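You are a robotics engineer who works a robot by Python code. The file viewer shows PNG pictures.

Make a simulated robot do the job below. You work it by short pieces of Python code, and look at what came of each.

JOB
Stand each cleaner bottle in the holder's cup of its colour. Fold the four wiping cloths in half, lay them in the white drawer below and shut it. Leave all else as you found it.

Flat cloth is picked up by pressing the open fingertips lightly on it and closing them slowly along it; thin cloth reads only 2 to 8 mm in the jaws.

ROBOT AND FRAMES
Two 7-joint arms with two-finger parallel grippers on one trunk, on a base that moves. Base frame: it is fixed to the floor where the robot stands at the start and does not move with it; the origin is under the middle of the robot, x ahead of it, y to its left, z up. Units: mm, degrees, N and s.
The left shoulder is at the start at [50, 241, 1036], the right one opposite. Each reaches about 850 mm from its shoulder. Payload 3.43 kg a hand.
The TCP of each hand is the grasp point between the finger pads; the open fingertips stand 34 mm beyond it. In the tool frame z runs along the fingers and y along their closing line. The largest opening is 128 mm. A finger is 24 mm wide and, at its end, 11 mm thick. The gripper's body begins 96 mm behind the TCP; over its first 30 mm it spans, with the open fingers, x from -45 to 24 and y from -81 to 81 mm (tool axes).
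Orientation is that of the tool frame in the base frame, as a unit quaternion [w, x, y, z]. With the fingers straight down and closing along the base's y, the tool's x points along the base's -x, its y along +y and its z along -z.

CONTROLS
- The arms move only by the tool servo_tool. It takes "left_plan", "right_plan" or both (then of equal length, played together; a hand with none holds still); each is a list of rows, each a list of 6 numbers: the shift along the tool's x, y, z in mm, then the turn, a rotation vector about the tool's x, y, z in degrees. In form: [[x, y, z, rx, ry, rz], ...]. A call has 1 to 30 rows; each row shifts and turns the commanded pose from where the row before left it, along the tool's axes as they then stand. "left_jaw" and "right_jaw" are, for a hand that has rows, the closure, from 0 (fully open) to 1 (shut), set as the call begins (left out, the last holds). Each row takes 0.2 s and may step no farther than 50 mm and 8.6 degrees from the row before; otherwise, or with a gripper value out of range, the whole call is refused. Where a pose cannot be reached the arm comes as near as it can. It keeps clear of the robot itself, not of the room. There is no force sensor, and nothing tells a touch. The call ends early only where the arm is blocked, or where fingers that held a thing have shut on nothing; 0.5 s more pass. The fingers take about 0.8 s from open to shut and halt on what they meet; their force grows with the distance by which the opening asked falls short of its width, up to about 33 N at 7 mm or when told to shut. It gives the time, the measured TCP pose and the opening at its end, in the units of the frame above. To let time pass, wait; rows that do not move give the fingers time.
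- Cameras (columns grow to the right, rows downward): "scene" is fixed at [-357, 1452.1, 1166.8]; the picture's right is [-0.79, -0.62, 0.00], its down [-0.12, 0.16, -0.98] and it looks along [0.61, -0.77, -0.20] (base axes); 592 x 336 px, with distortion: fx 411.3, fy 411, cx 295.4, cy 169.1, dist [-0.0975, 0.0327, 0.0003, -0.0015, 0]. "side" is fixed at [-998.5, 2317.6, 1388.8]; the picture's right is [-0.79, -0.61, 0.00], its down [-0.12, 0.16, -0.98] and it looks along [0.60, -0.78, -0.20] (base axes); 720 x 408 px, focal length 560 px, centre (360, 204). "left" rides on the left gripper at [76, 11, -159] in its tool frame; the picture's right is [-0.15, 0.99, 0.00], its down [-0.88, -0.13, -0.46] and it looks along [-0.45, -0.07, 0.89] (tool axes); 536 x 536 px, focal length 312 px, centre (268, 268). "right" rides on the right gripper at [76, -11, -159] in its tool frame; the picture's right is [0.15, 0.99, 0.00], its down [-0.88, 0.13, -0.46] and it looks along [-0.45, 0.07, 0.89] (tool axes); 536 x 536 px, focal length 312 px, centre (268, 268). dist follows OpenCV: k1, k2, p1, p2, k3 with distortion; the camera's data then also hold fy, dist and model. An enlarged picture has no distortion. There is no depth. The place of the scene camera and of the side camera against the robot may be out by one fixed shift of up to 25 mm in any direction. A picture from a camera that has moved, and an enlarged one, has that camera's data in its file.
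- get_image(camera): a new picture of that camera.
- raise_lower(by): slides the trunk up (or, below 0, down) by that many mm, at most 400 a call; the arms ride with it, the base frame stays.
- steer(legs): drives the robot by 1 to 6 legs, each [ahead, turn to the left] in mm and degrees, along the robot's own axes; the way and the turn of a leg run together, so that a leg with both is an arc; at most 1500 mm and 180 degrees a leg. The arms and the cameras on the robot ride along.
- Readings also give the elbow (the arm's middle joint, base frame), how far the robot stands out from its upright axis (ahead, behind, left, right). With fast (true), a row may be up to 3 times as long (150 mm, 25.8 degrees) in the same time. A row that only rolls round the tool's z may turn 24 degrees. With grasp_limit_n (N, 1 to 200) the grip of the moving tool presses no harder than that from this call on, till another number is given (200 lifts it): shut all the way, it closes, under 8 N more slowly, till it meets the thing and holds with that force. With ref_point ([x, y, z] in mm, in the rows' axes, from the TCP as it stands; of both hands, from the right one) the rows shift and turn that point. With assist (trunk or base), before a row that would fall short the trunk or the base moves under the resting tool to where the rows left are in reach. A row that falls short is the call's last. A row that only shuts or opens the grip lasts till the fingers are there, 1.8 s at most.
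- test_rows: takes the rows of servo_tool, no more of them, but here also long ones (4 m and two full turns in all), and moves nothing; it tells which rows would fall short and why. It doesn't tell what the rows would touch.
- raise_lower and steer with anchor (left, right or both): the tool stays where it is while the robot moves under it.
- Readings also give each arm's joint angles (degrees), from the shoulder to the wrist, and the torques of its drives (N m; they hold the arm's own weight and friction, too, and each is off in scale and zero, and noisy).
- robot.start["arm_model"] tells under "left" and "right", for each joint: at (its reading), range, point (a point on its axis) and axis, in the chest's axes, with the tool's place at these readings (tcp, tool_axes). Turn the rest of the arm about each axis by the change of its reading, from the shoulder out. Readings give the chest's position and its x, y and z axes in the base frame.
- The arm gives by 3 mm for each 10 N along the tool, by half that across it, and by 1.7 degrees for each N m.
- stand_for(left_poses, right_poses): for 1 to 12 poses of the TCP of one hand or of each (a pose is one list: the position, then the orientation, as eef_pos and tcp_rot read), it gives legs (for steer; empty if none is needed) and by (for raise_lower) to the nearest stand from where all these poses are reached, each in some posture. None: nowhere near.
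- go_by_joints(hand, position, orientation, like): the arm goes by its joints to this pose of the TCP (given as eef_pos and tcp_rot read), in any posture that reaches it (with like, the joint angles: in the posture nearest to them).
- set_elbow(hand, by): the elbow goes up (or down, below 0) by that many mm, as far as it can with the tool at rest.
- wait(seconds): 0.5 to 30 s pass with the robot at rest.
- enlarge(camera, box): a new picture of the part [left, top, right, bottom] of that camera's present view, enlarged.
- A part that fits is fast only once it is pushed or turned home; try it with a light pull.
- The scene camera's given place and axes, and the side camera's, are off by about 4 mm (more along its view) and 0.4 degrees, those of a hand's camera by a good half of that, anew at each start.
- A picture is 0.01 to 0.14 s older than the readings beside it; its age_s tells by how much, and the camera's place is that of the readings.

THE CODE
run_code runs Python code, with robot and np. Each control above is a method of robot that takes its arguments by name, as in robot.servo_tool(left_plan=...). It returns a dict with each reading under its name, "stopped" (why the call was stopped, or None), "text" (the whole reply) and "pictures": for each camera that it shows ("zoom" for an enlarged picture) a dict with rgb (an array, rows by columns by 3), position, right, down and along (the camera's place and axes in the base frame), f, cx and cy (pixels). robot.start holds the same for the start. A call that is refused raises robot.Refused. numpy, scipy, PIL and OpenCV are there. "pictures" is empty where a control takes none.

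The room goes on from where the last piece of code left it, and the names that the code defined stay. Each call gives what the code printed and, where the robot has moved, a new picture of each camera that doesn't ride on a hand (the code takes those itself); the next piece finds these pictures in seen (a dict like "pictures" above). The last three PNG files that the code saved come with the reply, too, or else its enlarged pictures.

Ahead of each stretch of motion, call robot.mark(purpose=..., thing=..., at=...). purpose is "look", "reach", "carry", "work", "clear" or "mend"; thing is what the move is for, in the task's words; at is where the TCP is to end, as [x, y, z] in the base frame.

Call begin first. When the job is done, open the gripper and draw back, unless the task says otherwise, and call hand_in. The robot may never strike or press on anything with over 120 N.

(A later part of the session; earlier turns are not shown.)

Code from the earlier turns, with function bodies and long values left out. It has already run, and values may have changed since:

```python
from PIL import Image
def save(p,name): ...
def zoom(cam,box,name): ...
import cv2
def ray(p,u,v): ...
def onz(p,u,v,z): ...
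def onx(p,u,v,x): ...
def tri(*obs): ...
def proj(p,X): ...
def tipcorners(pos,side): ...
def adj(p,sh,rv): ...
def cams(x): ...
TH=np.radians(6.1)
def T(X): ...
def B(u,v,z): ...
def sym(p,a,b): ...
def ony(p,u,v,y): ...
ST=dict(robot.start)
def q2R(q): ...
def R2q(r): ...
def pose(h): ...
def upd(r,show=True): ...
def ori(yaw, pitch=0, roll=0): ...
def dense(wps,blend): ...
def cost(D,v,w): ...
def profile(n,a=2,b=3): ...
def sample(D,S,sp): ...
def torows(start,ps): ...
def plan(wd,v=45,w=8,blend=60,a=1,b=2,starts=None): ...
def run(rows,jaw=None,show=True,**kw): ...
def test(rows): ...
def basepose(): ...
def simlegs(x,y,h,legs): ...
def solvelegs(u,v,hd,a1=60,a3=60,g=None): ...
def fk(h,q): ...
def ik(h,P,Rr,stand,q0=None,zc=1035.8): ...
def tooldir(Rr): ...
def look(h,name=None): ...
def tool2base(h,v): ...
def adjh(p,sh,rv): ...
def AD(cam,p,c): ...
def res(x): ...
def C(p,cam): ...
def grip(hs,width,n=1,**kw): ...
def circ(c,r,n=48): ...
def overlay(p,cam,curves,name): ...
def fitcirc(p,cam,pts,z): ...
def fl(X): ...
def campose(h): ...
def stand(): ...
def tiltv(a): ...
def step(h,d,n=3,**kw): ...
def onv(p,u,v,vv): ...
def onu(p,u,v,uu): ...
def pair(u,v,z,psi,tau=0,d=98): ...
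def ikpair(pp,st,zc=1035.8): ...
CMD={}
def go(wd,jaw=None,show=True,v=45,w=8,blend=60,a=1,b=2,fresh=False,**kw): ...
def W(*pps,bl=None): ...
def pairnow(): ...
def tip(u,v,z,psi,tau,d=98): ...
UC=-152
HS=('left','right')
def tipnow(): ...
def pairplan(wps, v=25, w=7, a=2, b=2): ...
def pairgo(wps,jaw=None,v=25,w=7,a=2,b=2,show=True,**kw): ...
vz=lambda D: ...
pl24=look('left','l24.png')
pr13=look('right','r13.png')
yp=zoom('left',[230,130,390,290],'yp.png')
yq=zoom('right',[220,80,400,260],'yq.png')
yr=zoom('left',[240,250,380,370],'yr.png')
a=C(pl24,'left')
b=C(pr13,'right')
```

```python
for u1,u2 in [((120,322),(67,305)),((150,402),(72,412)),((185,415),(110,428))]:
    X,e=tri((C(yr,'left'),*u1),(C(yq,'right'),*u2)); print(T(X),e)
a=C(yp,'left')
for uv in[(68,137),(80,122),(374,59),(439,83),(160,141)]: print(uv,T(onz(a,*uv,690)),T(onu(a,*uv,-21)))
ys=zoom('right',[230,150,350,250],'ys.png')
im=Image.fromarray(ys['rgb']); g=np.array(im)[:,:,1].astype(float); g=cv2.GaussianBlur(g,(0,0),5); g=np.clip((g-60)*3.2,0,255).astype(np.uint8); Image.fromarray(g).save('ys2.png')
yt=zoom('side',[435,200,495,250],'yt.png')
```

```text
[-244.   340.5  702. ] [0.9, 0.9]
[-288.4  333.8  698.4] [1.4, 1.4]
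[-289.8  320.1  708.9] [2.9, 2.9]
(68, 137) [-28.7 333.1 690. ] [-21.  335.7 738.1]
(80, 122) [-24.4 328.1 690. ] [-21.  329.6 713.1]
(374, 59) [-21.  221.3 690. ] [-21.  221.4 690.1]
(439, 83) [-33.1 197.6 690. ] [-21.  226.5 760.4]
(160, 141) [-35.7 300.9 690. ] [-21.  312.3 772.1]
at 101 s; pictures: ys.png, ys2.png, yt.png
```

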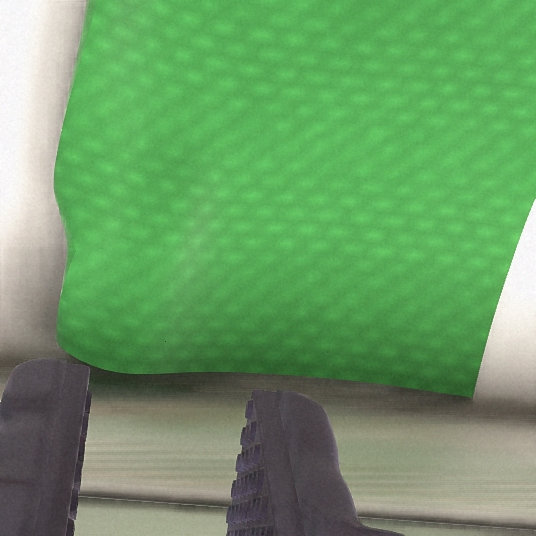

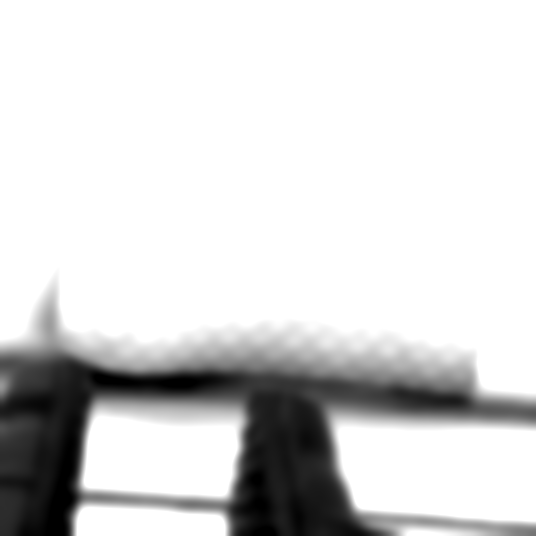

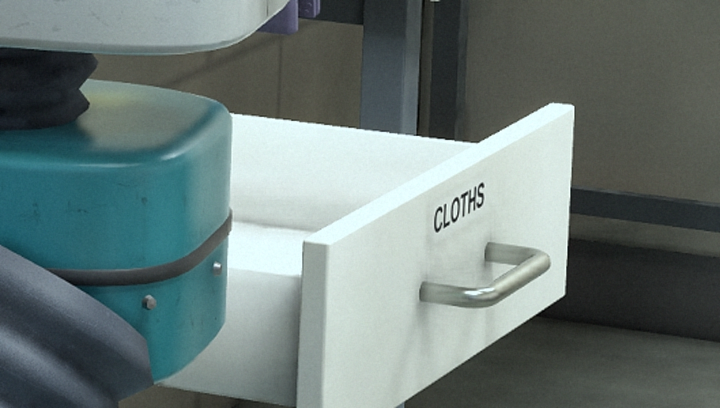

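```python
RED=dict(NL=np.array([44.5,475.5]),NR=np.array([31.5,214.8]),FL=np.array([308.5,454.]),FR=np.array([292.,196.]))
mF=(RED['FL']+RED['FR'])/2; mN=(RED['NL']+RED['NR'])/2; cen=(mF+mN)/2; psi=np.degrees(np.arctan2(-(mF-mN)[0],(mF-mN)[1])); print(cen,psi)
x,y,h=basepose(); e=simlegs(x,y,h,[[80,13]]); st=(*T([e[0],e[1],0])[:2],e[2]-np.degrees(TH)); print(st)
for pp in [tip(cen[0],cen[1]-6,819,psi,0),tip(cen[0]-20,cen[1]-6,965,psi,15),tip(UC,92,810,-90,20),tip(UC,240,700,-90,25)]: ikpair(pp,st)
```

```text
[169.1 335.1] -94.3936931855752
(np.float64(-202.0315507838306), np.float64(701.7603403145023), np.float64(-67.72678728195606))
   left [ 98.9  46.2 -93.9  82.5  95.7 -93.3 -80.4] 0.0 [ 320.2  616.9 1069.7]
   right [ 96.9  -9.3 -88.9  66.6 -83.7  92.7  12.8] 0.0 [-227.7  312.6 1072.7]
   left [110.3  52.3 -83.5  91.2  99.7 -97.5 -75.4] 0.0 [ 328.5  657.7 1109.2]
   right [115.9 -10.9 -84.   69.2 -80.8 104.2  17.1] 0.0 [-231.8  344.2 1168.9]
   left [ 95.9  -7.5 -95.5  49.4  86.9 -72.7 -53.8] 0.0 [  99.1  443.2 1065.4]
   right [  97.2   50.2  -94.4  102.9 -104.6   85.   -14.4] 0.0 [-534.2  282.2 1061.3]
   left [  85.6   14.2 -102.   102.3   58.4  -69.7  -16.1] 0.0 [ 208.1  487.  1008.4]
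   right [  83.3   50.3 -104.   133.6 -130.3   87.6   20.5] 0.0 [-535.5  283.2 1006.1]
at 101 s; pictures: none, as the robot has not moved
```

```python
robot.mark(purpose='reach',thing='red wiping cloth',at=fl(B(cen[0],cen[1]-6,853)))
r=upd(robot.steer(legs=[[80,13]]),False); CMD.clear(); print(r['stopped'],stand(),tipnow())
pairgo([(cen[0],cen[1]-6,862,psi,0,0)],v=42,a=1,b=2,jaw={'left':50,'right':50})
pl25=look('left','l25.png'); pr14=look('right','r14.png')
```

```text
None (np.float64(-202.27257975283004), np.float64(701.7677560846857), np.float64(-67.56407688951646)) [-22.  289.  880.3 -76.9   7.9  98. ]
t 104.7 stopped None base [204.9, 362.1, -61.4] chest [204.2, 363.8, 1035.5]
  left T [267.2 321.6 895.7] w 50.2 j [102.0, 45.0, -91.1, 80.2, 97.4, -98.6, -81.1] tq [14.37, -2.35, 5.69, -0.63, 0.08, 0.06, 0.25] elb [ 316.3  615.  1084. ]
  right T [ 71.2 337.1 895.5] w 50.2 j [101.4, -9.7, -86.6, 64.6, -80.4, 96.2, 12.0] tq [14.17, 2.26, 5.81, -0.27, -0.11, -0.09, 0.13] elb [-226.4  317.  1096. ]
at 105 s; pictures: scene, side, l25.png, r14.png
```

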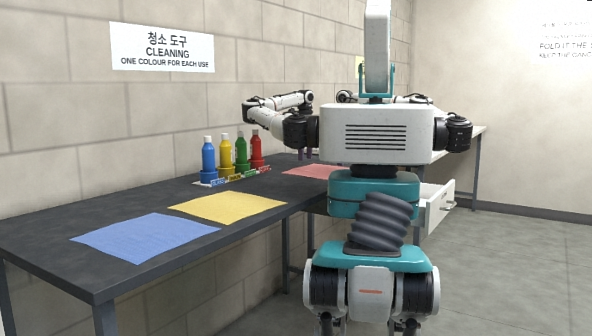

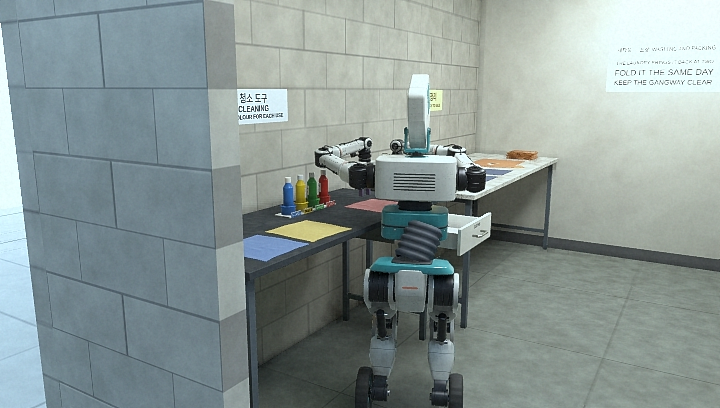

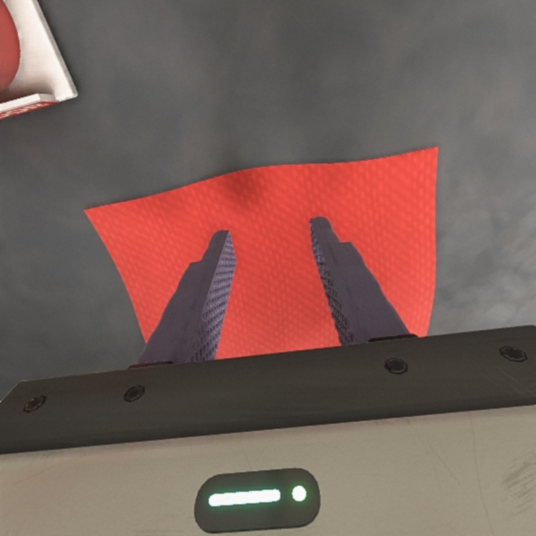

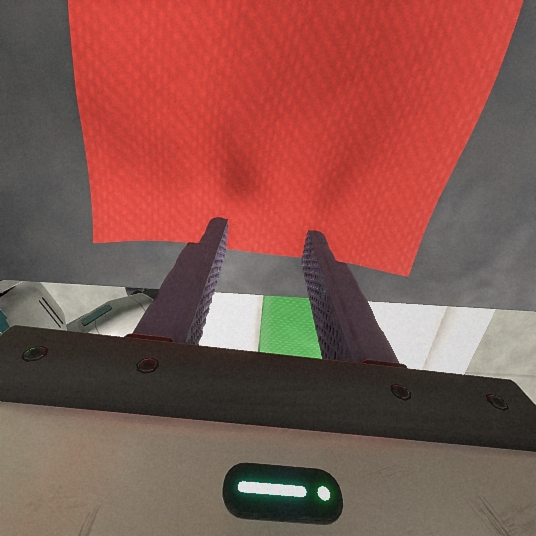

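```python
def midline(pL,cL,pR,cR):
    a=C(pL,'left'); b=C(pR,'right')
    c=[T(onz(a,*cL[0],821))[:2],T(onz(a,*cL[1],821))[:2],T(onz(b,*cR[0],821))[:2],T(onz(b,*cR[1],821))[:2]]
    mL=(c[0]+c[1])/2; mR=(c[2]+c[3])/2; cen=(mL+mR)/2; psi=np.degrees(np.arctan2(-(mL-mR)[0],(mL-mR)[1]))
    f=np.array([np.cos(np.radians(psi)),np.sin(np.radians(psi))])
    print('corners',np.array(c).round(1).tolist(),'centre',cen,'psi',round(psi,1),'along f',[round(float((x-cen)@f),1) for x in c]); return cen,psi,f
cen,psi,f=midline(pl25,[(84,210),(439,146)],pr14,[(93,242),(410,276)])
pc=cen+6*f
CMD.clear()
pairgo([(pc[0],pc[1],818.3,psi,0,0)],v=15,a=0,b=2)
if all(854<ST[h+'_eef_pos'][2]<857.5 for h in HS):
    robot.mark(purpose='work',thing='red wiping cloth',at=fl(B(pc[0],pc[1],995)))
    grip(['left','right'],0,grasp_limit_n=7)
    pl26=look('left','l26.png'); pr15=look('right','r15.png'); yu=zoom('left',[220,150,320,250],'yu.png')
```

```text
corners [[306.8, 460.4], [294.0, 197.9], [42.3, 475.7], [29.9, 212.3]] centre [168.2 336.6] psi -93.2 along f [-131.4, 131.4, -131.8, 131.8]
t 105.9 stopped None base [204.9, 362.1, -61.3] chest [203.8, 364.4, 1035.8]
  left T [265.4 324.7 855.1] w 50.2 j [97.8, 46.4, -91.9, 83.3, 94.7, -94.5, -78.9] tq [11.9, -2.02, 4.65, -1.06, 0.28, 0.07, 0.16] elb [ 320.7  618.5 1066. ]
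  right T [ 70.7 335.2 855.5] w 50.2 j [97.5, -8.9, -89.3, 66.7, -83.0, 92.5, 11.6] tq [11.75, 1.55, 3.61, 0.38, -0.08, -0.06, 0.1] elb [-228.   311.1 1076. ]
t 111.4 stopped None base [204.9, 362.0, -61.3] chest [203.8, 364.3, 1035.5]
  left T [265.3 325.2 855.2] w 9.5 j [97.6, 46.6, -91.5, 83.4, 94.7, -94.5, -78.8] tq [11.63, -0.82, 4.23, -1.06, -0.08, -0.17, 0.18] elb [ 321.8  619.4 1065. ]
  right T [ 70.6 336.1 855.6] w 15.1 j [97.6, -8.7, -89.3, 67.3, -83.1, 92.2, 11.8] tq [12.24, 1.39, 3.82, 0.07, -0.18, 0.02, 0.07] elb [-229.   311.2 1076. ]
at 111 s; pictures: scene, side, l26.png, r15.png, yu.png
```

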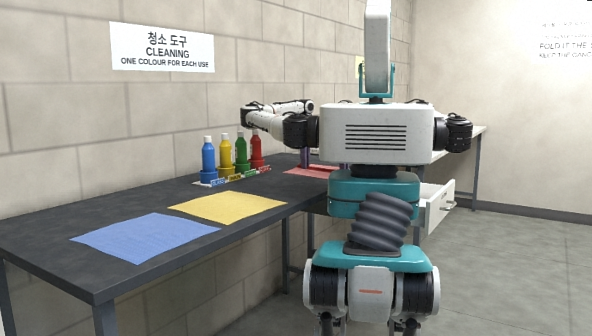

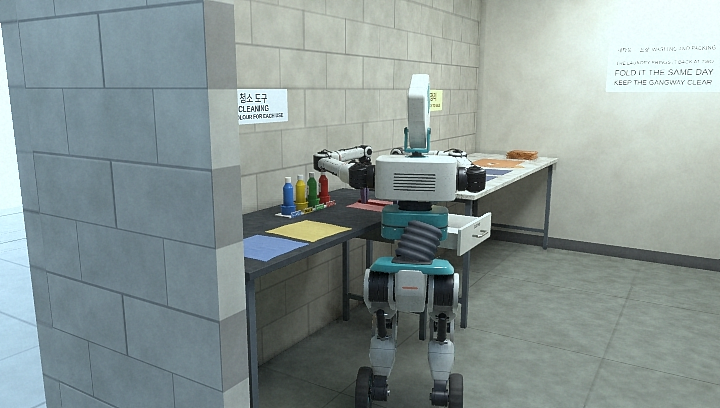

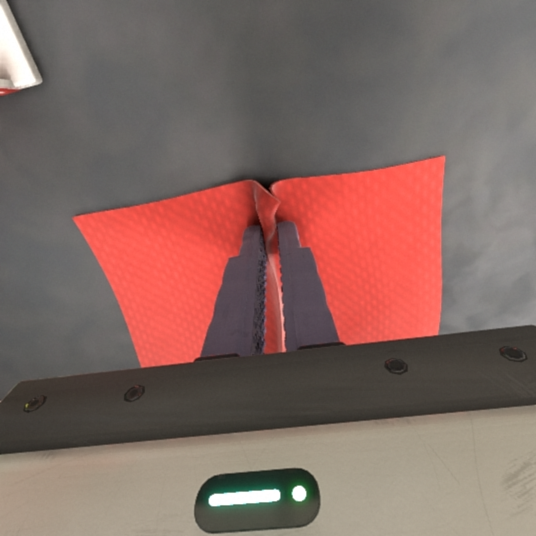

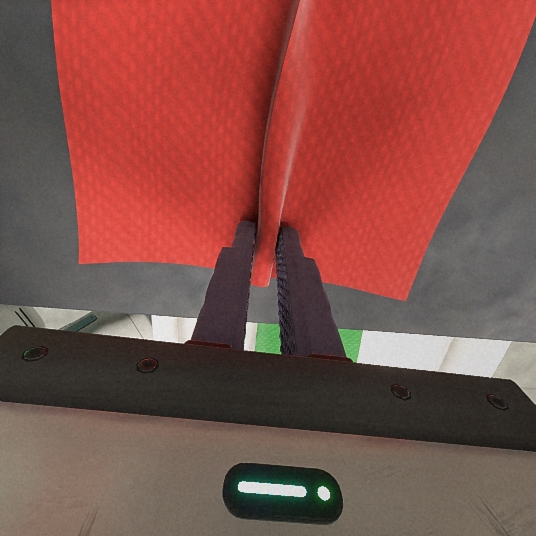

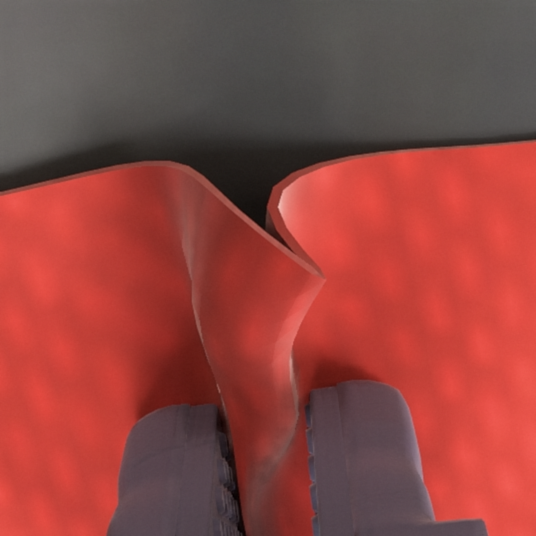

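```python
grip(['left','right'],0,grasp_limit_n=25)
pl27=look('left','l27.png'); pr16=look('right','r16.png')
def corners(p,col):
    # strongest corners of the cloth's colour mask
    hsv=cv2.cvtColor(p['rgb'],cv2.COLOR_RGB2HSV).astype(int); H,S,Vv=hsv[...,0],hsv[...,1],hsv[...,2]
    m={'red':((H<10)|(H>170)),'green':(H>45)&(H<80),'yellow':(H>18)&(H<35),'blue':(H>98)&(H<120)}[col]&(S>90)&(Vv>70)
    m[330:]=False; m=cv2.morphologyEx(m.astype(np.uint8),cv2.MORPH_OPEN,np.ones((2,2),np.uint8))
    n,lab,st,_=cv2.connectedComponentsWithStats(m); keep=[i for i in range(1,n) if st[i,4]>3000]
    ys,xs=np.nonzero(np.isin(lab,keep)); return xs,ys
def endcorners(pL,pR,col):
    xs,ys=corners(pL,col); k=ys>100
    xs,ys=xs[k],ys[k]; i=np.argmin(xs+0.8*ys); j=np.argmax(xs-1.0*ys); cL=[(xs[i]-.5,ys[i]-.5),(xs[j],ys[j]-.5)]
    xs,ys=corners(pR,col); k=ys<310; xs,ys=xs[k],ys[k]
    i=np.argmax(-xs+1.0*ys); j=np.argmax(xs+1.0*ys); cR=[(xs[i]-.5,ys[i]),(xs[j],ys[j])]
    return cL,cR
def halves(pL,pR,col):
    cL,cR=endcorners(pL,pR,col); print(cL,cR); s=tipnow(); f=np.array([np.cos(np.radians(s[3])),np.sin(np.radians(s[3]))])
    for h,p,cs in(('left',pL,cL),('right',pR,cR)):
        print(h,'near/far lengths',[round(float((T(onz(C(p,h),*c,821))-T(pose(h)[0]))[:2]@f),1) for c in cs])
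halves(pl27,pr16,'red')
```

```text
t 112.6 stopped None base [204.9, 362.1, -61.3] chest [203.5, 364.4, 1035.6]
  left T [264.  324.5 857.6] w 2.7 j [97.8, 46.5, -91.4, 83.8, 94.4, -94.6, -78.4] tq [9.85, -0.43, 2.47, -0.67, -0.23, -0.18, 0.21] elb [ 320.8  619.5 1066. ]
  right T [ 70.6 335.8 855.6] w 10.3 j [97.7, -8.9, -89.4, 67.1, -83.2, 92.3, 11.8] tq [11.91, 1.1, 3.98, 0.31, 0.05, 0.14, 0.08] elb [-228.   311.1 1076. ]
[(np.float64(80.5), np.float64(214.5)), (np.int64(436), np.float64(154.5))] [(np.float64(81.5), np.int64(264)), (np.int64(404), np.int64(299))]
left near/far lengths [-120.1, 102.1]
right near/far lengths [-123.1, 107.2]
at 113 s; pictures: scene, side, l27.png, r16.png
```

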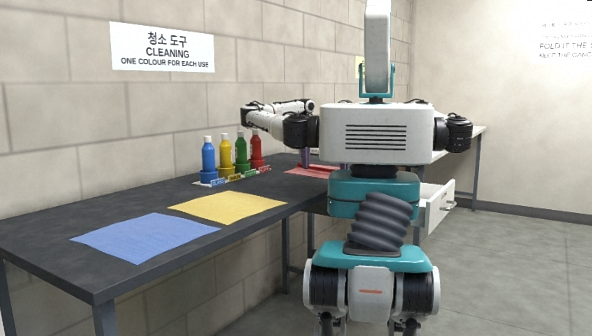

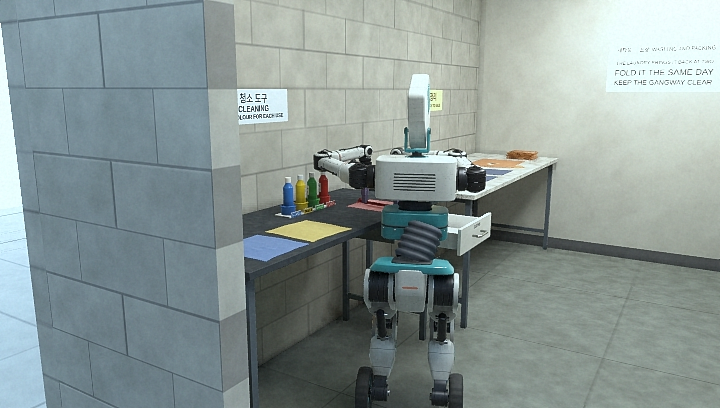

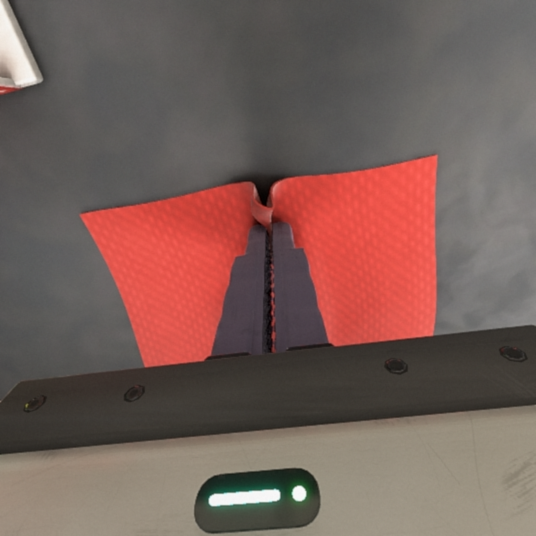

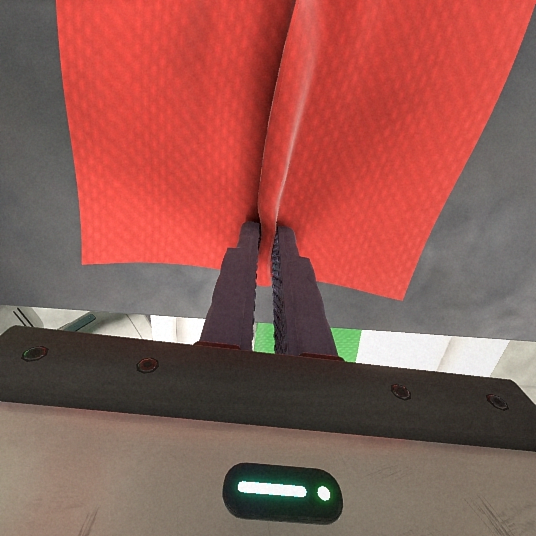

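```python
pairgo([(pc[0],pc[1],850,psi,0,0)],v=10,a=1,b=0,jaw={'left':0,'right':0},grasp_limit_n=30)
pl28=look('left','l28.png'); pr17=look('right','r17.png')
```

```text
t 113.8 stopped None base [204.9, 362.1, -61.3] chest [204.3, 363.9, 1033.8]
  left T [265.5 325.5 884. ] w 2.2 j [101.8, 45.7, -92.4, 82.3, 97.0, -97.4, -79.0] tq [14.1, -1.88, 5.67, -1.29, 0.0, -0.04, 0.21] elb [ 318.6  617.7 1080. ]
  right T [ 70.8 335.9 885.6] w 10.3 j [100.7, -9.3, -87.2, 65.7, -81.2, 95.2, 11.2] tq [14.7, 1.24, 5.44, -0.54, 0.03, 0.13, 0.01] elb [-227.6  315.1 1091. ]
at 114 s; pictures: scene, side, l28.png, r17.png
```

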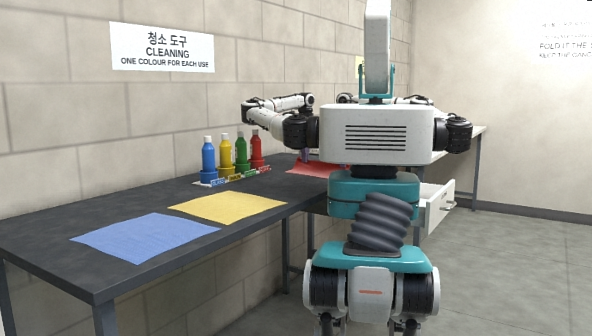

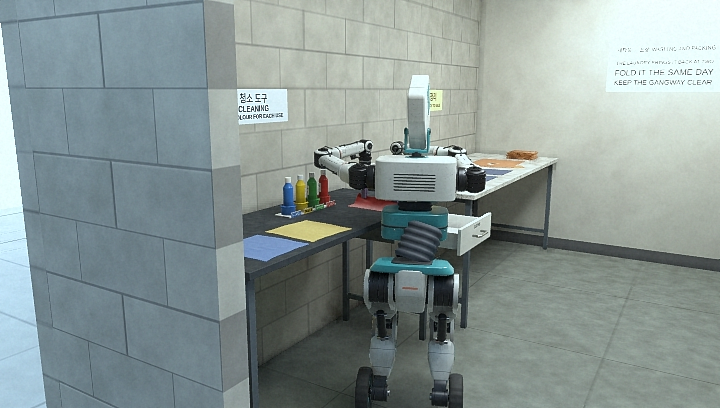

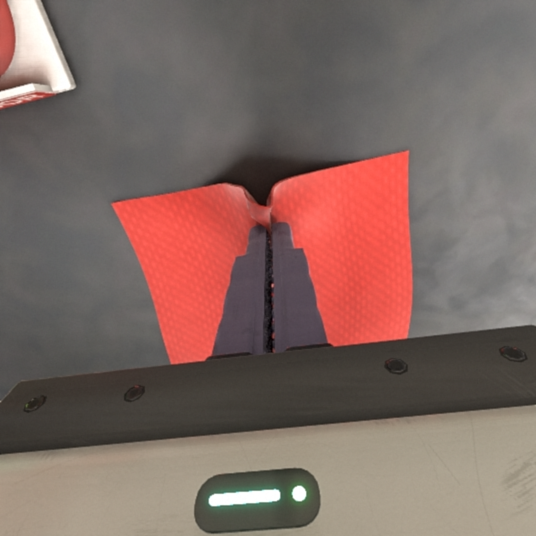

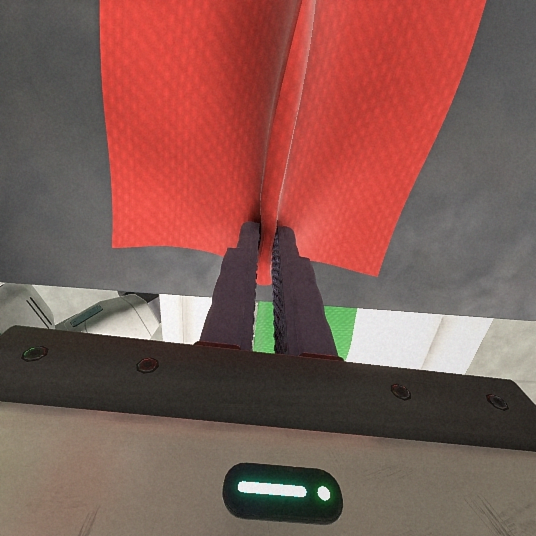

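```python
robot.mark(purpose='carry',thing='red wiping cloth',at=fl(B(UC,245,734)))
vz=lambda D: np.where(D[:,0]>100,np.interp(D[:,2],[850,960],[22,36]),np.interp(D[:,2],[810,880],[17,40]))
pairgo([(pc[0]-3,pc[1],968,psi,5,35),(UC,215,966,-90,20,45),(UC,92,822,-90,22,18),(UC,100,803,-90,22,10),(UC,135,793,-90,22,12),(UC,172,784,-90,23,0)],v=vz,a=0,b=1)
yv=zoom('left',[205,130,365,290],'yv.png'); yw=zoom('right',[170,20,430,300],'yw.png')
a=C(yv,'left')
for vv in (80,100,120,140,160): print(vv,proj(a,B(-21,vv,689)))
```

```text
t 119.2 stopped None base [204.9, 362.1, -61.3] chest [204.3, 363.8, 1036.1]
  left T [-54.2 186.3 813.1] w 2.2 j [96.5, 6.7, -99.1, 84.0, 77.9, -70.0, -31.6] tq [14.23, -0.24, 6.2, -1.49, -0.19, 0.0, 0.15] elb [ 173.   468.4 1068. ]
  right T [-249.4  183.9  815.6] w 10.0 j [98.7, 53.2, -100.7, 122.9, -110.8, 85.2, 3.8] tq [11.88, -0.55, 5.76, 0.4, -0.54, 0.22, 0.14] elb [-548.3  288.  1063. ]
80 [385.2  77.7]
100 [322.5  91.7]
120 [257.5 106.3]
140 [189.8 121.5]
160 [119.4 137.2]
at 119 s; pictures: scene, side, yv.png, yw.png
```

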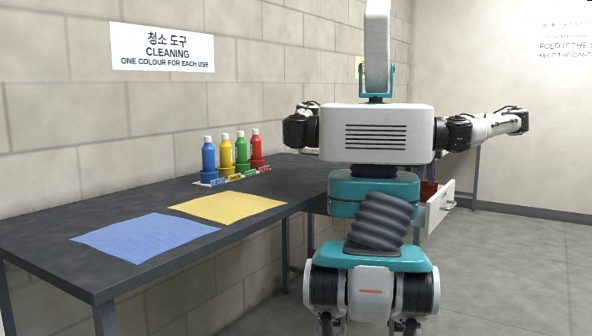

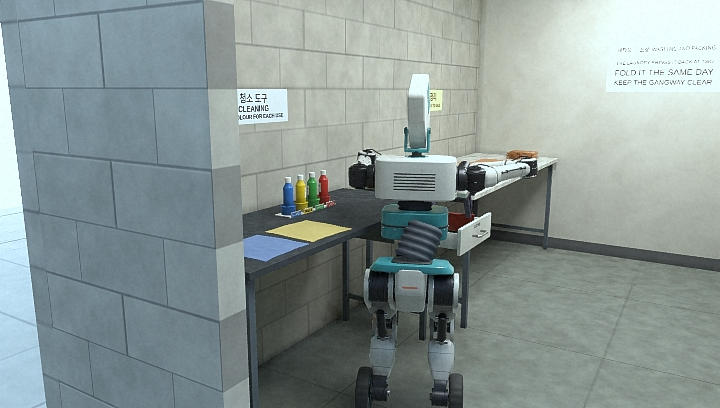

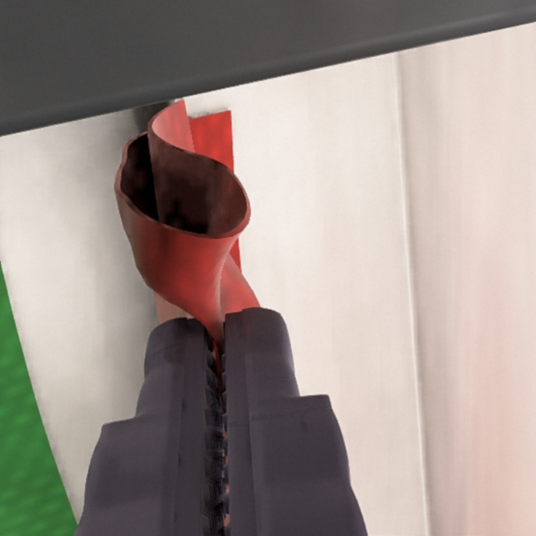

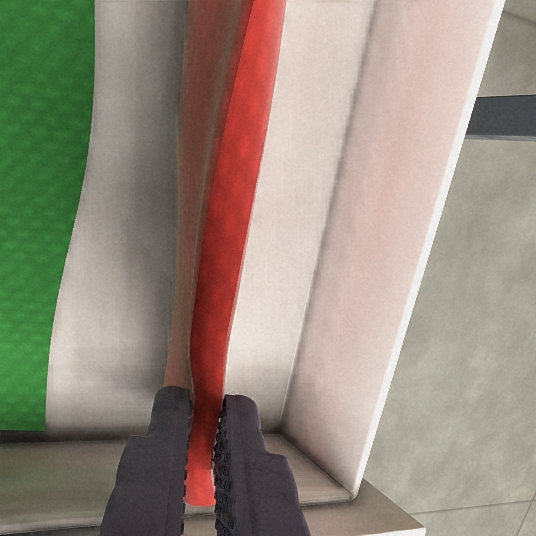

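```python
pairgo([(UC,200,768,-90,23,15),(UC,228,742,-90,24,15),(UC,254,703,-90,25,0)],v=16,a=1,b=2)
pr18=look('right','r18.png')
robot.mark(purpose='clear',thing='red wiping cloth',at=fl(B(UC,280,915)))
pairgo([(UC,256,707,-90,25,0)],v=10,a=0,b=0,jaw={'left':24,'right':24},show=False)
pairgo([(UC,279,758,-90,25,30),(UC+10,285,880,-85,6,0)],v=32,a=2,b=2)
pl29=look('left','l29.png'); pr19=look('right','r19.png')
```

```text
t 121.4 stopped None base [204.9, 362.1, -61.3] chest [204.3, 363.9, 1034.2]
  left T [-54.1 269.2 732.5] w 2.2 j [91.5, 13.5, -107.7, 105.5, 61.2, -66.5, -11.5] tq [12.6, -0.2, 5.2, -0.16, -0.14, -0.19, 0.21] elb [ 206.9  484.9 1036. ]
  right T [-249.1  267.2  733.7] w 10.0 j [88.3, 49.1, -109.1, 136.0, -128.8, 86.5, 24.8] tq [9.78, 0.63, 4.76, 1.8, -0.43, 0.2, 0.05] elb [-528.3  277.8 1021. ]
t 124.3 stopped None base [204.9, 362.1, -61.3] chest [204.3, 363.8, 1036.3]
  left T [-46.  297.9 912.4] w 24.3 j [107.5, 12.4, -90.4, 92.9, 102.0, -90.3, -27.1] tq [13.59, 0.89, 5.8, -1.76, -0.07, 0.03, 0.2] elb [ 195.9  495.1 1128. ]
  right T [-240.   279.4  913.8] w 24.0 j [108.3, 51.1, -87.6, 123.4, -77.4, 97.1, 0.3] tq [10.15, -0.67, 5.29, -0.92, -0.24, -0.03, 0.13] elb [-540.9  291.2 1103. ]
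at 124 s; pictures: scene, side, r18.png, l29.png, r19.png
```

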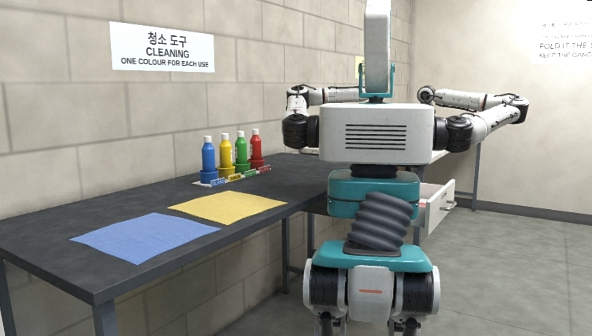

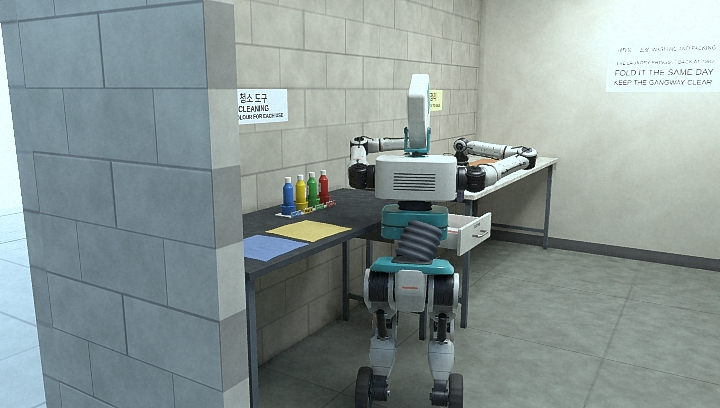

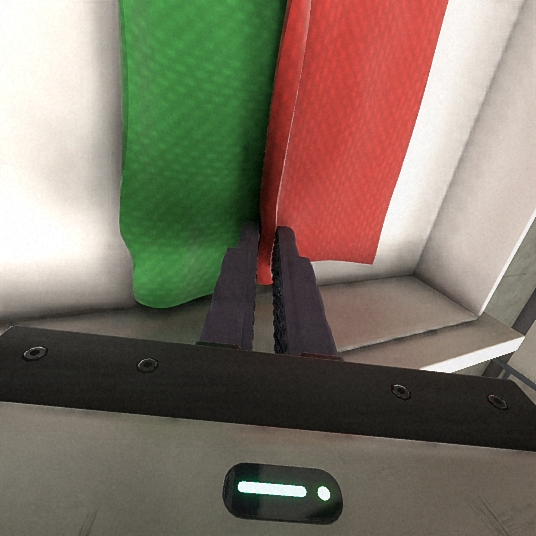

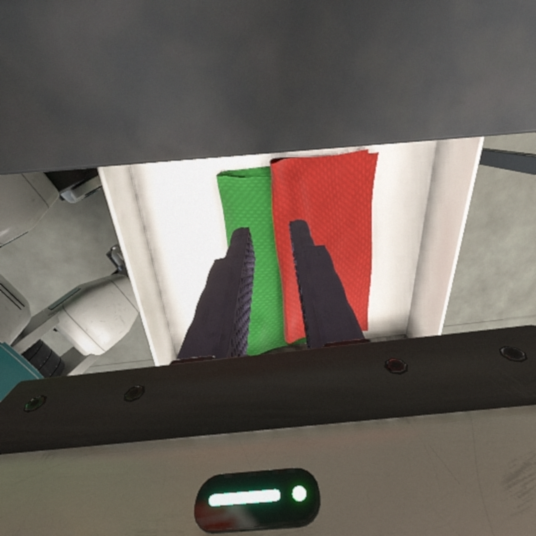

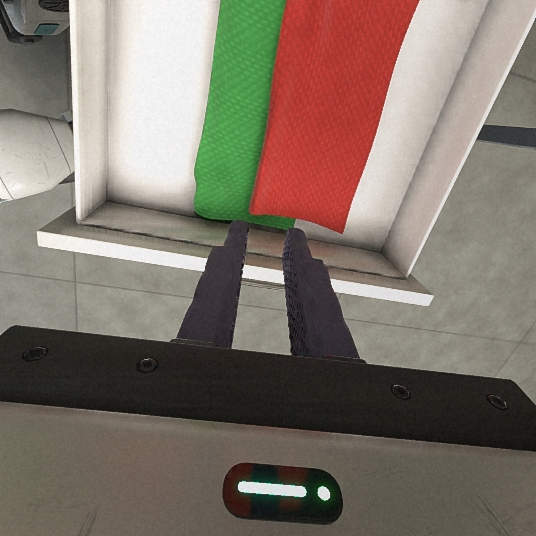

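```python
yx=zoom('left',[205,120,395,310],'yx.png')
a=C(pl29,'left'); b=C(pr19,'right')
for uv in[(271,160),(368,150),(378,153),(218,174)]: print('L',uv,T(onz(a,*uv,692)))
for uv in[(250,213),(343,233),(196,213),(293,229),(420,0)]: print('R',uv,T(onz(b,*uv,692)))
print(stand(),tipnow())
x,y,h=basepose()
for legs in ([[-70,62]],[[-100,55]],[[-130,50]]):
    e=simlegs(x,y,h,legs); st=(*T([e[0],e[1],0])[:2],e[2]-np.degrees(TH)); print(legs,np.round(st,1))
    for pp in [tip(176,936,819,-5,0),tip(150,900,968,-15,15)]: ikpair(pp,st)
```

```text
L (271, 160) [-18.7 276.  692. ]
L (368, 150) [-16.5 161.  692. ]
L (378, 153) [-20.7 148.6 692. ]
L (218, 174) [-29.3 338.7 692. ]
R (250, 213) [-279.7  267.6  692. ]
R (343, 233) [-281.8  139.6  692. ]
R (196, 213) [-293.1  332.8  692. ]
R (293, 229) [-289.6  208.   692. ]
R (420, 0) [-32.  147.5 692. ]
(np.float64(-202.11621779253787), np.float64(701.3487680927653), np.float64(-67.55127258228468)) [-142.  285.  880.  -85.    6.   98.]
[[-70, 62]] [-255.6  741.    -5.6]
   left [104.1  68.8 -96.7 111.8  97.1 -94.1 -46.5] 0.0 [ -28.6 1244.5 1065.3]
   right [ 99.2 -12.4 -91.   68.5 -80.5  90.5  -9.7] 0.0 [  72.4  553.3 1083.1]
   left [ 116.9   67.8  -81.6  117.5  105.  -103.1  -46.9] 0.0 [ -36.5 1242.9 1099.7]
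   right [120.7  -6.5 -83.4  85.3 -74.4  98.3  12.7] 0.0 [  36.5  525.6 1193.9]
[[-100, 55]] [-275.8  763.3  -12.6]
   left [104.3  75.2 -96.2 114.   96.4 -95.5 -43.6] 0.0 [ -17.  1254.6 1058.1]
   right [ 99.  -19.5 -91.   58.  -80.7  91.1 -20.1] 0.0 [  22.5  575.2 1080.1]
   left [ 118.    72.5  -81.4  119.3  104.5 -105.7  -43.2] 0.0 [ -16.4 1249.4 1091.1]
   right [119.8 -10.2 -83.2  79.5 -76.3  97.2   3.8] 0.0 [  -9.   533.1 1187.9]
[[-130, 50]] [-294.9  786.5  -17.6]
   left [104.4  78.2 -95.9 114.3  96.  -96.2 -41.2] 0.0 [  -7.3 1262.6 1054.4]
   right [ 98.1 -20.  -90.   56.6 -82.3  89.5 -25.8] 13.2 [ -13.8  575.6 1075.9]
   left [ 118.5   74.4  -81.5  119.4  103.7 -107.2  -40.3] 0.0 [  -1.7 1254.4 1087.2]
   right [119.  -12.4 -83.3  74.8 -77.6  96.3  -3.7] 0.0 [ -46.3  545.  1182.7]
at 124 s; pictures: yx.png
```

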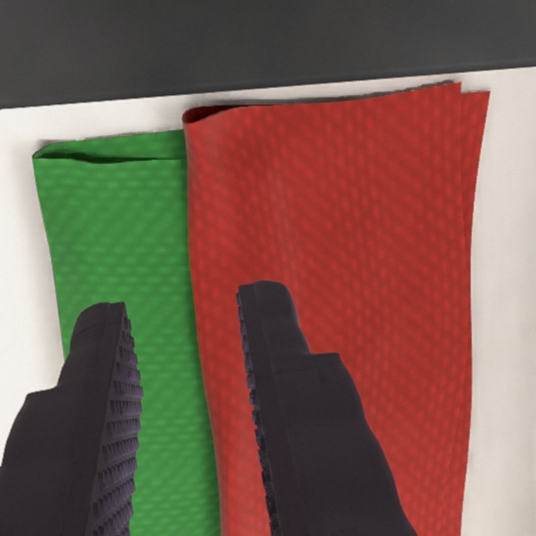

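```python
robot.mark(purpose='reach',thing='yellow wiping cloth',at=fl(B(175,936,853)))
r=upd(robot.steer(legs=[[-90,64]]),False); CMD.clear(); print(r['stopped'],stand(),tipnow())
pairgo([(175,936,862,-4.5,0,0)],v=44,a=1,b=2,jaw={'left':50,'right':50})
pl30=look('left','l30.png'); pr20=look('right','r20.png')
cL,cR=endcorners(pl30,pr20,'yellow'); print(cL,cR)
cen,psi,f=midline(pl30,cL,pr20,cR)
```

```text
None (np.float64(-270.9358332790333), np.float64(750.9426238038403), np.float64(-4.099989523076678)) [128.5 618.5 879.5 -21.1   6.1  97.3]
t 130.0 stopped None base [130.2, 408.4, 2.1] chest [130.4, 406.0, 1036.4]
  left T [ 182.6 1034.5  895.9] w 50.2 j [106.0, 62.3, -92.5, 105.6, 100.3, -99.1, -46.5] tq [11.02, -2.92, 5.26, -1.15, 0.06, -0.09, 0.21] elb [ -30.1 1241.3 1080. ]
  right T [166.7 838.8 896.2] w 50.2 j [103.2, -9.9, -88.8, 66.3, -77.5, 94.2, -12.9] tq [14.9, 2.24, 5.75, -0.53, -0.12, -0.08, 0.11] elb [  59.9  558.9 1106. ]
[(np.float64(85.5), np.float64(207.5)), (np.int64(443), np.float64(152.5))] [(np.float64(92.5), np.int64(236)), (np.int64(412), np.int64(280))]
corners [[46.8, 1077.8], [310.1, 1057.0], [27.6, 816.3], [293.9, 794.8]] centre [169.6 936.4] psi -3.9 along f [-132.0, 132.0, -133.6, 133.6]
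at 130 s; pictures: scene, side, l30.png, r20.png
```

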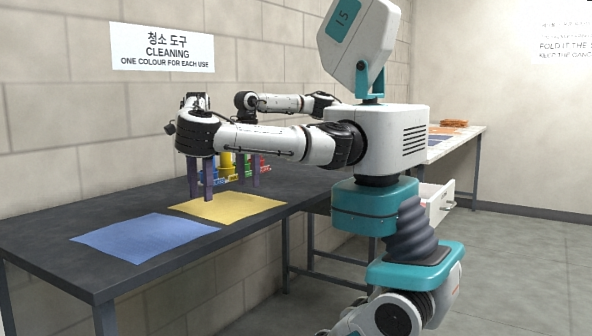

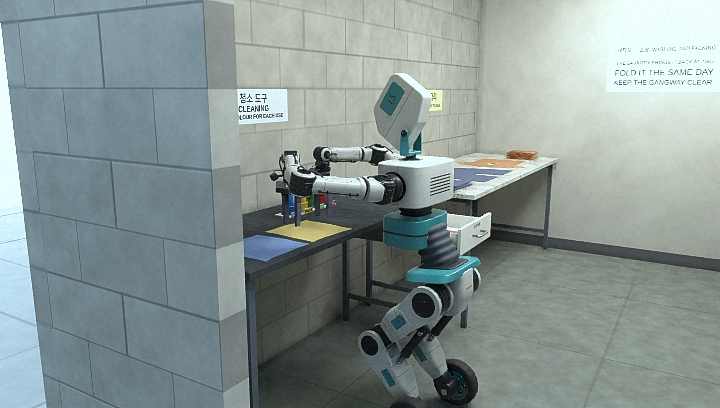

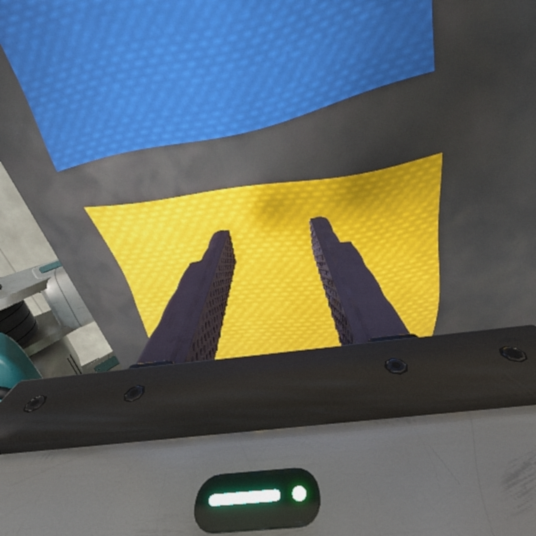

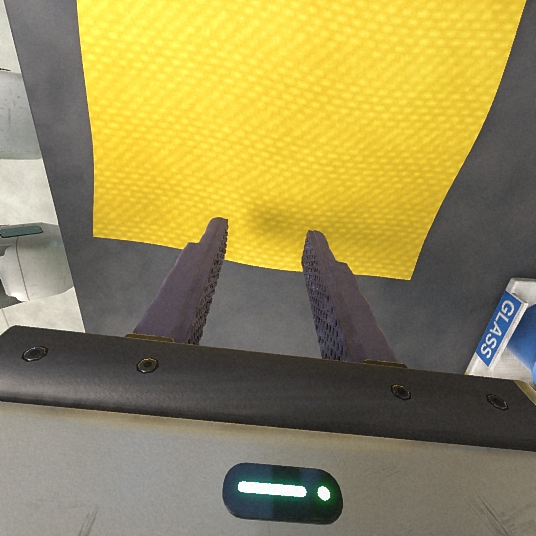

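```python
pc=cen+5*f
CMD.clear()
pairgo([(pc[0],pc[1],818.5,psi,0,0)],v=15,a=0,b=2)
if all(854<ST[h+'_eef_pos'][2]<857.5 for h in HS):
    robot.mark(purpose='work',thing='yellow wiping cloth',at=fl(B(pc[0],pc[1],1000)))
    grip(['left','right'],0,grasp_limit_n=7)
    if max(ST[h+'_grip_width'] for h in HS)>4: grip(['left','right'],0,grasp_limit_n=25)
    pl31=look('left','l31.png'); pr21=look('right','r21.png'); halves(pl31,pr21,'yellow')
    yy=zoom('scene',[160,170,300,235],'yy.png')
```

```text
t 131.3 stopped None base [130.2, 408.4, 2.1] chest [129.8, 405.7, 1036.1]
  left T [ 181.2 1033.8  855.2] w 50.2 j [103.4, 63.3, -96.4, 107.7, 97.4, -93.4, -45.5] tq [7.83, -2.5, 4.05, -1.22, 0.22, 0.04, 0.19] elb [ -31.7 1244.5 1070. ]
  right T [168.4 837.8 855.4] w 50.2 j [99.4, -9.3, -91.7, 68.3, -80.1, 90.4, -12.7] tq [12.3, 0.48, 4.38, -0.14, 0.06, -0.06, 0.07] elb [  64.6  555.4 1085. ]
t 135.4 stopped None base [130.2, 408.4, 2.1] chest [129.9, 405.8, 1036.0]
  left T [ 181.2 1033.2  855.3] w 2.4 j [103.1, 63.3, -96.1, 107.7, 97.5, -93.5, -45.3] tq [7.78, -2.47, 4.12, -1.27, 0.11, 0.11, 0.2] elb [ -31.7 1244.5 1070. ]
  right T [169.2 838.3 855.4] w 4.9 j [99.5, -9.3, -91.7, 68.5, -80.4, 90.1, -12.2] tq [11.91, 0.84, 4.03, 0.46, 0.5, 0.16, 0.11] elb [  64.6  555.4 1085. ]
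t 136.0 stopped None base [130.2, 408.4, 2.1] chest [129.9, 405.9, 1036.0]
  left T [ 181.1 1033.2  855.2] w 2.2 j [103.1, 63.4, -96.1, 107.9, 97.3, -93.4, -45.2] tq [7.85, -2.15, 4.04, -0.99, 0.1, 0.18, 0.21] elb [ -31.7 1244.5 1070. ]
  right T [169.7 838.2 855.4] w 2.2 j [99.5, -9.4, -91.7, 68.2, -80.4, 90.3, -12.9] tq [11.71, 0.97, 4.01, 0.49, 0.54, 0.41, 0.06] elb [  64.7  556.4 1085. ]
[(np.float64(74.5), np.float64(215.5)), (np.int64(458), np.float64(172.5))] [(np.float64(79.5), np.int64(259)), (np.int64(396), np.int64(306))]
left near/far lengths [-121.8, 114.9]
right near/far lengths [-124.7, 102.2]
at 136 s; pictures: scene, side, l31.png, r21.png, yy.png
```

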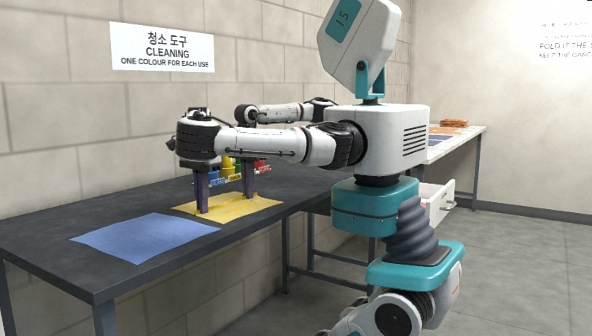

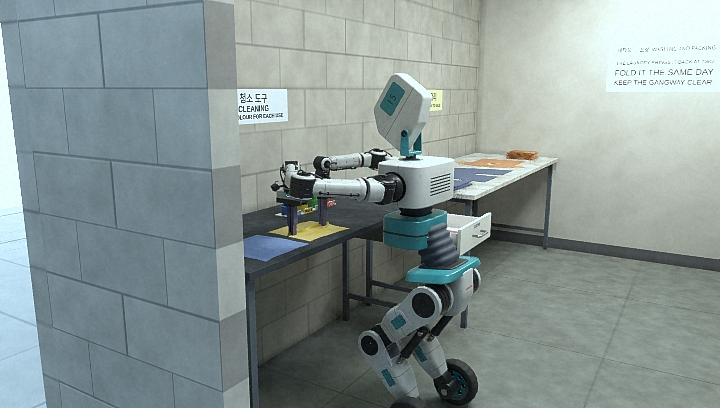

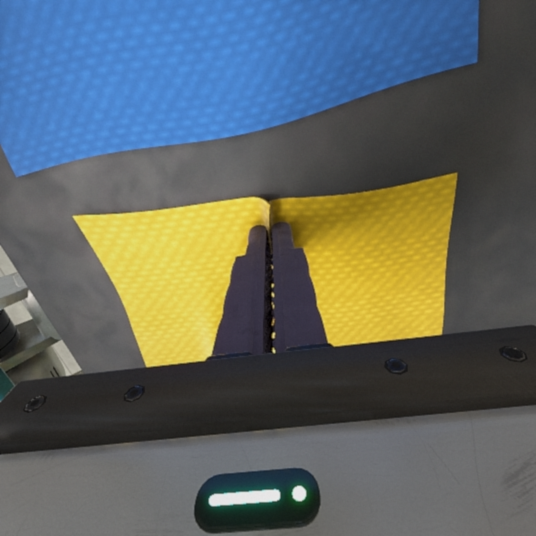

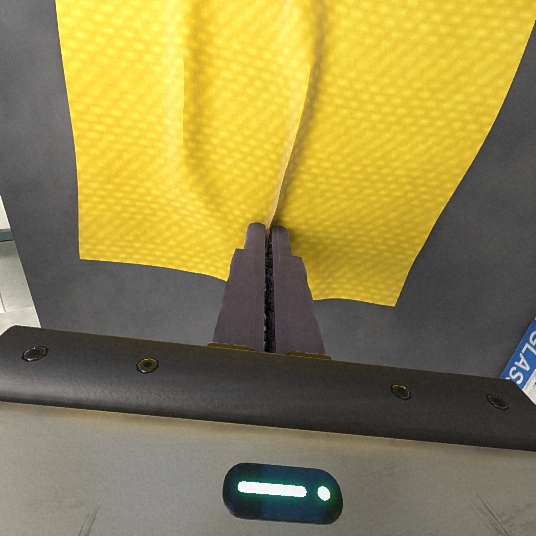

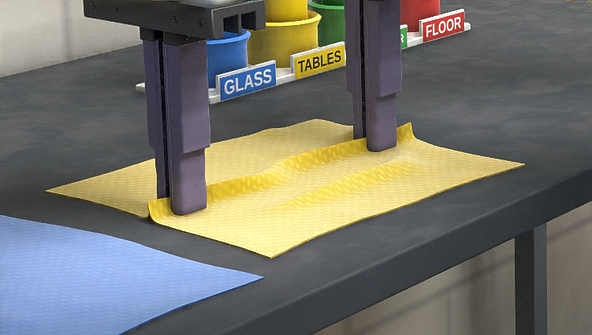

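```python
vz=lambda D: np.interp(D[:,2],[850,960],[20,34])
r=pairgo([(pc[0],pc[1],960,psi,3,35),(190,840,970,-10,14,0)],v=vz,a=2,b=2,jaw={'left':0,'right':0},grasp_limit_n=25)
yz=zoom('scene',[160,120,320,225],'yz.png')
if r and not r['stopped'] and min(ST[h+'_grip_width'] for h in HS)>1.5:
    robot.mark(purpose='carry',thing='yellow wiping cloth',at=fl(B(UC,372,738)))
    r=upd(robot.steer(legs=[[0,-76]])); CMD.clear(); print(stand(),tipnow())
    pl32=look('left','l32.png'); pr22=look('right','r22.png')
```

```text
t 138.7 stopped None base [130.2, 408.4, 2.1] chest [130.4, 406.1, 1037.0]
  left T [ 199.3  937.3 1002.7] w 2.2 j [116.5, 49.1, -86.7, 105.4, 102.5, -99.2, -37.9] tq [10.89, -2.26, 5.24, -2.49, -0.09, 0.17, 0.12] elb [   6.2 1195.2 1135. ]
  right T [ 164.8  744.6 1002.9] w 2.2 j [115.7, 7.4, -84.0, 87.6, -78.8, 99.1, -2.5] tq [13.77, 2.09, 5.69, -1.82, -0.24, 0.14, 0.06] elb [  38.1  467.7 1173. ]
t 142.5 stopped None base [125.2, 406.2, -74.0] chest [130.5, 406.1, 1037.0]
  left T [  23.2  339.6 1002.8] w 2.2 j [116.3, 49.5, -86.4, 105.7, 102.4, -98.8, -38.3] tq [10.71, -1.86, 5.47, -2.38, -0.08, 0.16, 0.09] elb [ 228.3  591.2 1134. ]
  right T [-172.3  327.1 1002.9] w 2.2 j [115.7, 7.3, -83.9, 87.7, -78.8, 99.1, -2.4] tq [13.76, 1.89, 5.54, -1.89, -0.33, 0.11, 0.12] elb [-471.8  382.4 1173. ]
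(np.float64(-271.0033878520457), np.float64(751.2515515942139), np.float64(-80.11367798707053)) [-74.  325.1 969.9 -86.3  14.1  97.8]
at 143 s; pictures: scene, side, yz.png, l32.png, r22.png
```

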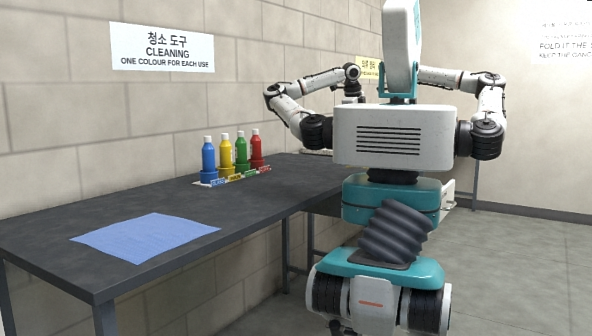

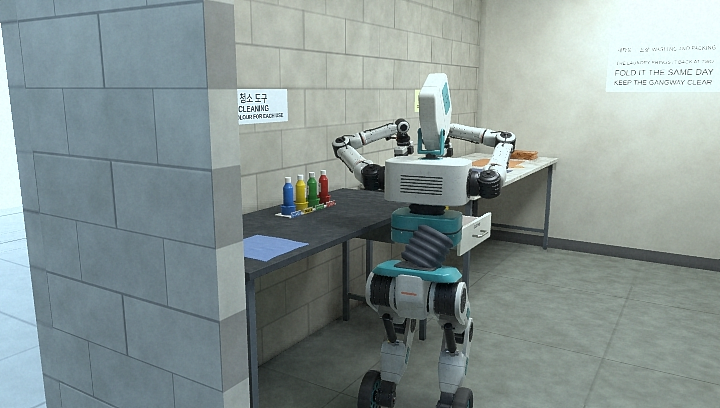

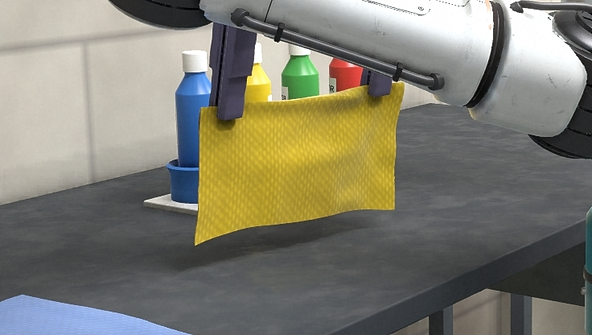

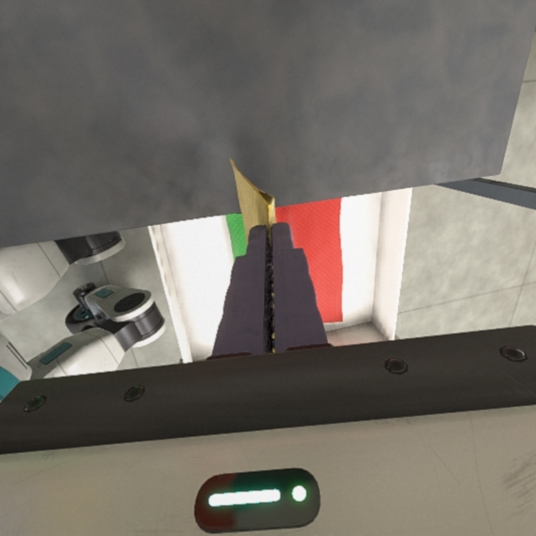

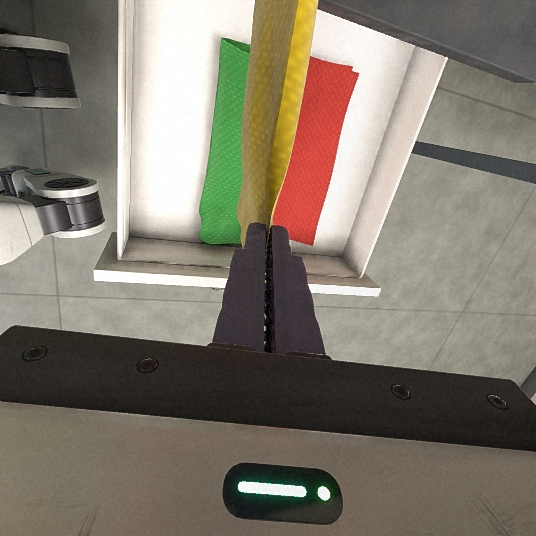

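```python
vz=lambda D: np.interp(D[:,2],[815,885],[17,38])
pairgo([(UC,255,962,-90,18,35),(UC,192,829,-90,22,18),(UC,201,808,-90,22,10),(UC,236,797,-90,22,12),(UC,274,787,-90,23,0)],v=vz,a=2,b=1)
ya1=zoom('left',[205,130,365,290],'ya1.png'); ya2=zoom('right',[170,20,430,300],'ya2.png')
a=C(ya1,'left')
for vv in (200,220,240,260): print(vv,proj(a,B(-21,vv,694)))
```

```text
t 146.9 stopped None base [125.2, 406.2, -74.0] chest [130.3, 406.1, 1037.6]
  left T [-54.6 287.2 818.2] w 2.2 j [96.7, 40.7, -98.1, 113.8, 72.3, -74.8, -23.4] tq [12.18, -1.2, 6.05, -1.22, -0.23, -0.06, 0.11] elb [ 201.9  532.7 1064. ]
  right T [-250.2  287.6  818.7] w 2.2 j [99.3, 22.0, -99.9, 111.5, -106.9, 84.7, 11.1] tq [12.9, 0.88, 6.29, -0.51, -0.39, 0.08, 0.06] elb [-547.   356.2 1082. ]
200 [325.7  88.6]
220 [260.7 102.9]
240 [193.1 117.8]
260 [122.7 133.2]
at 147 s; pictures: scene, side, ya1.png, ya2.png
```

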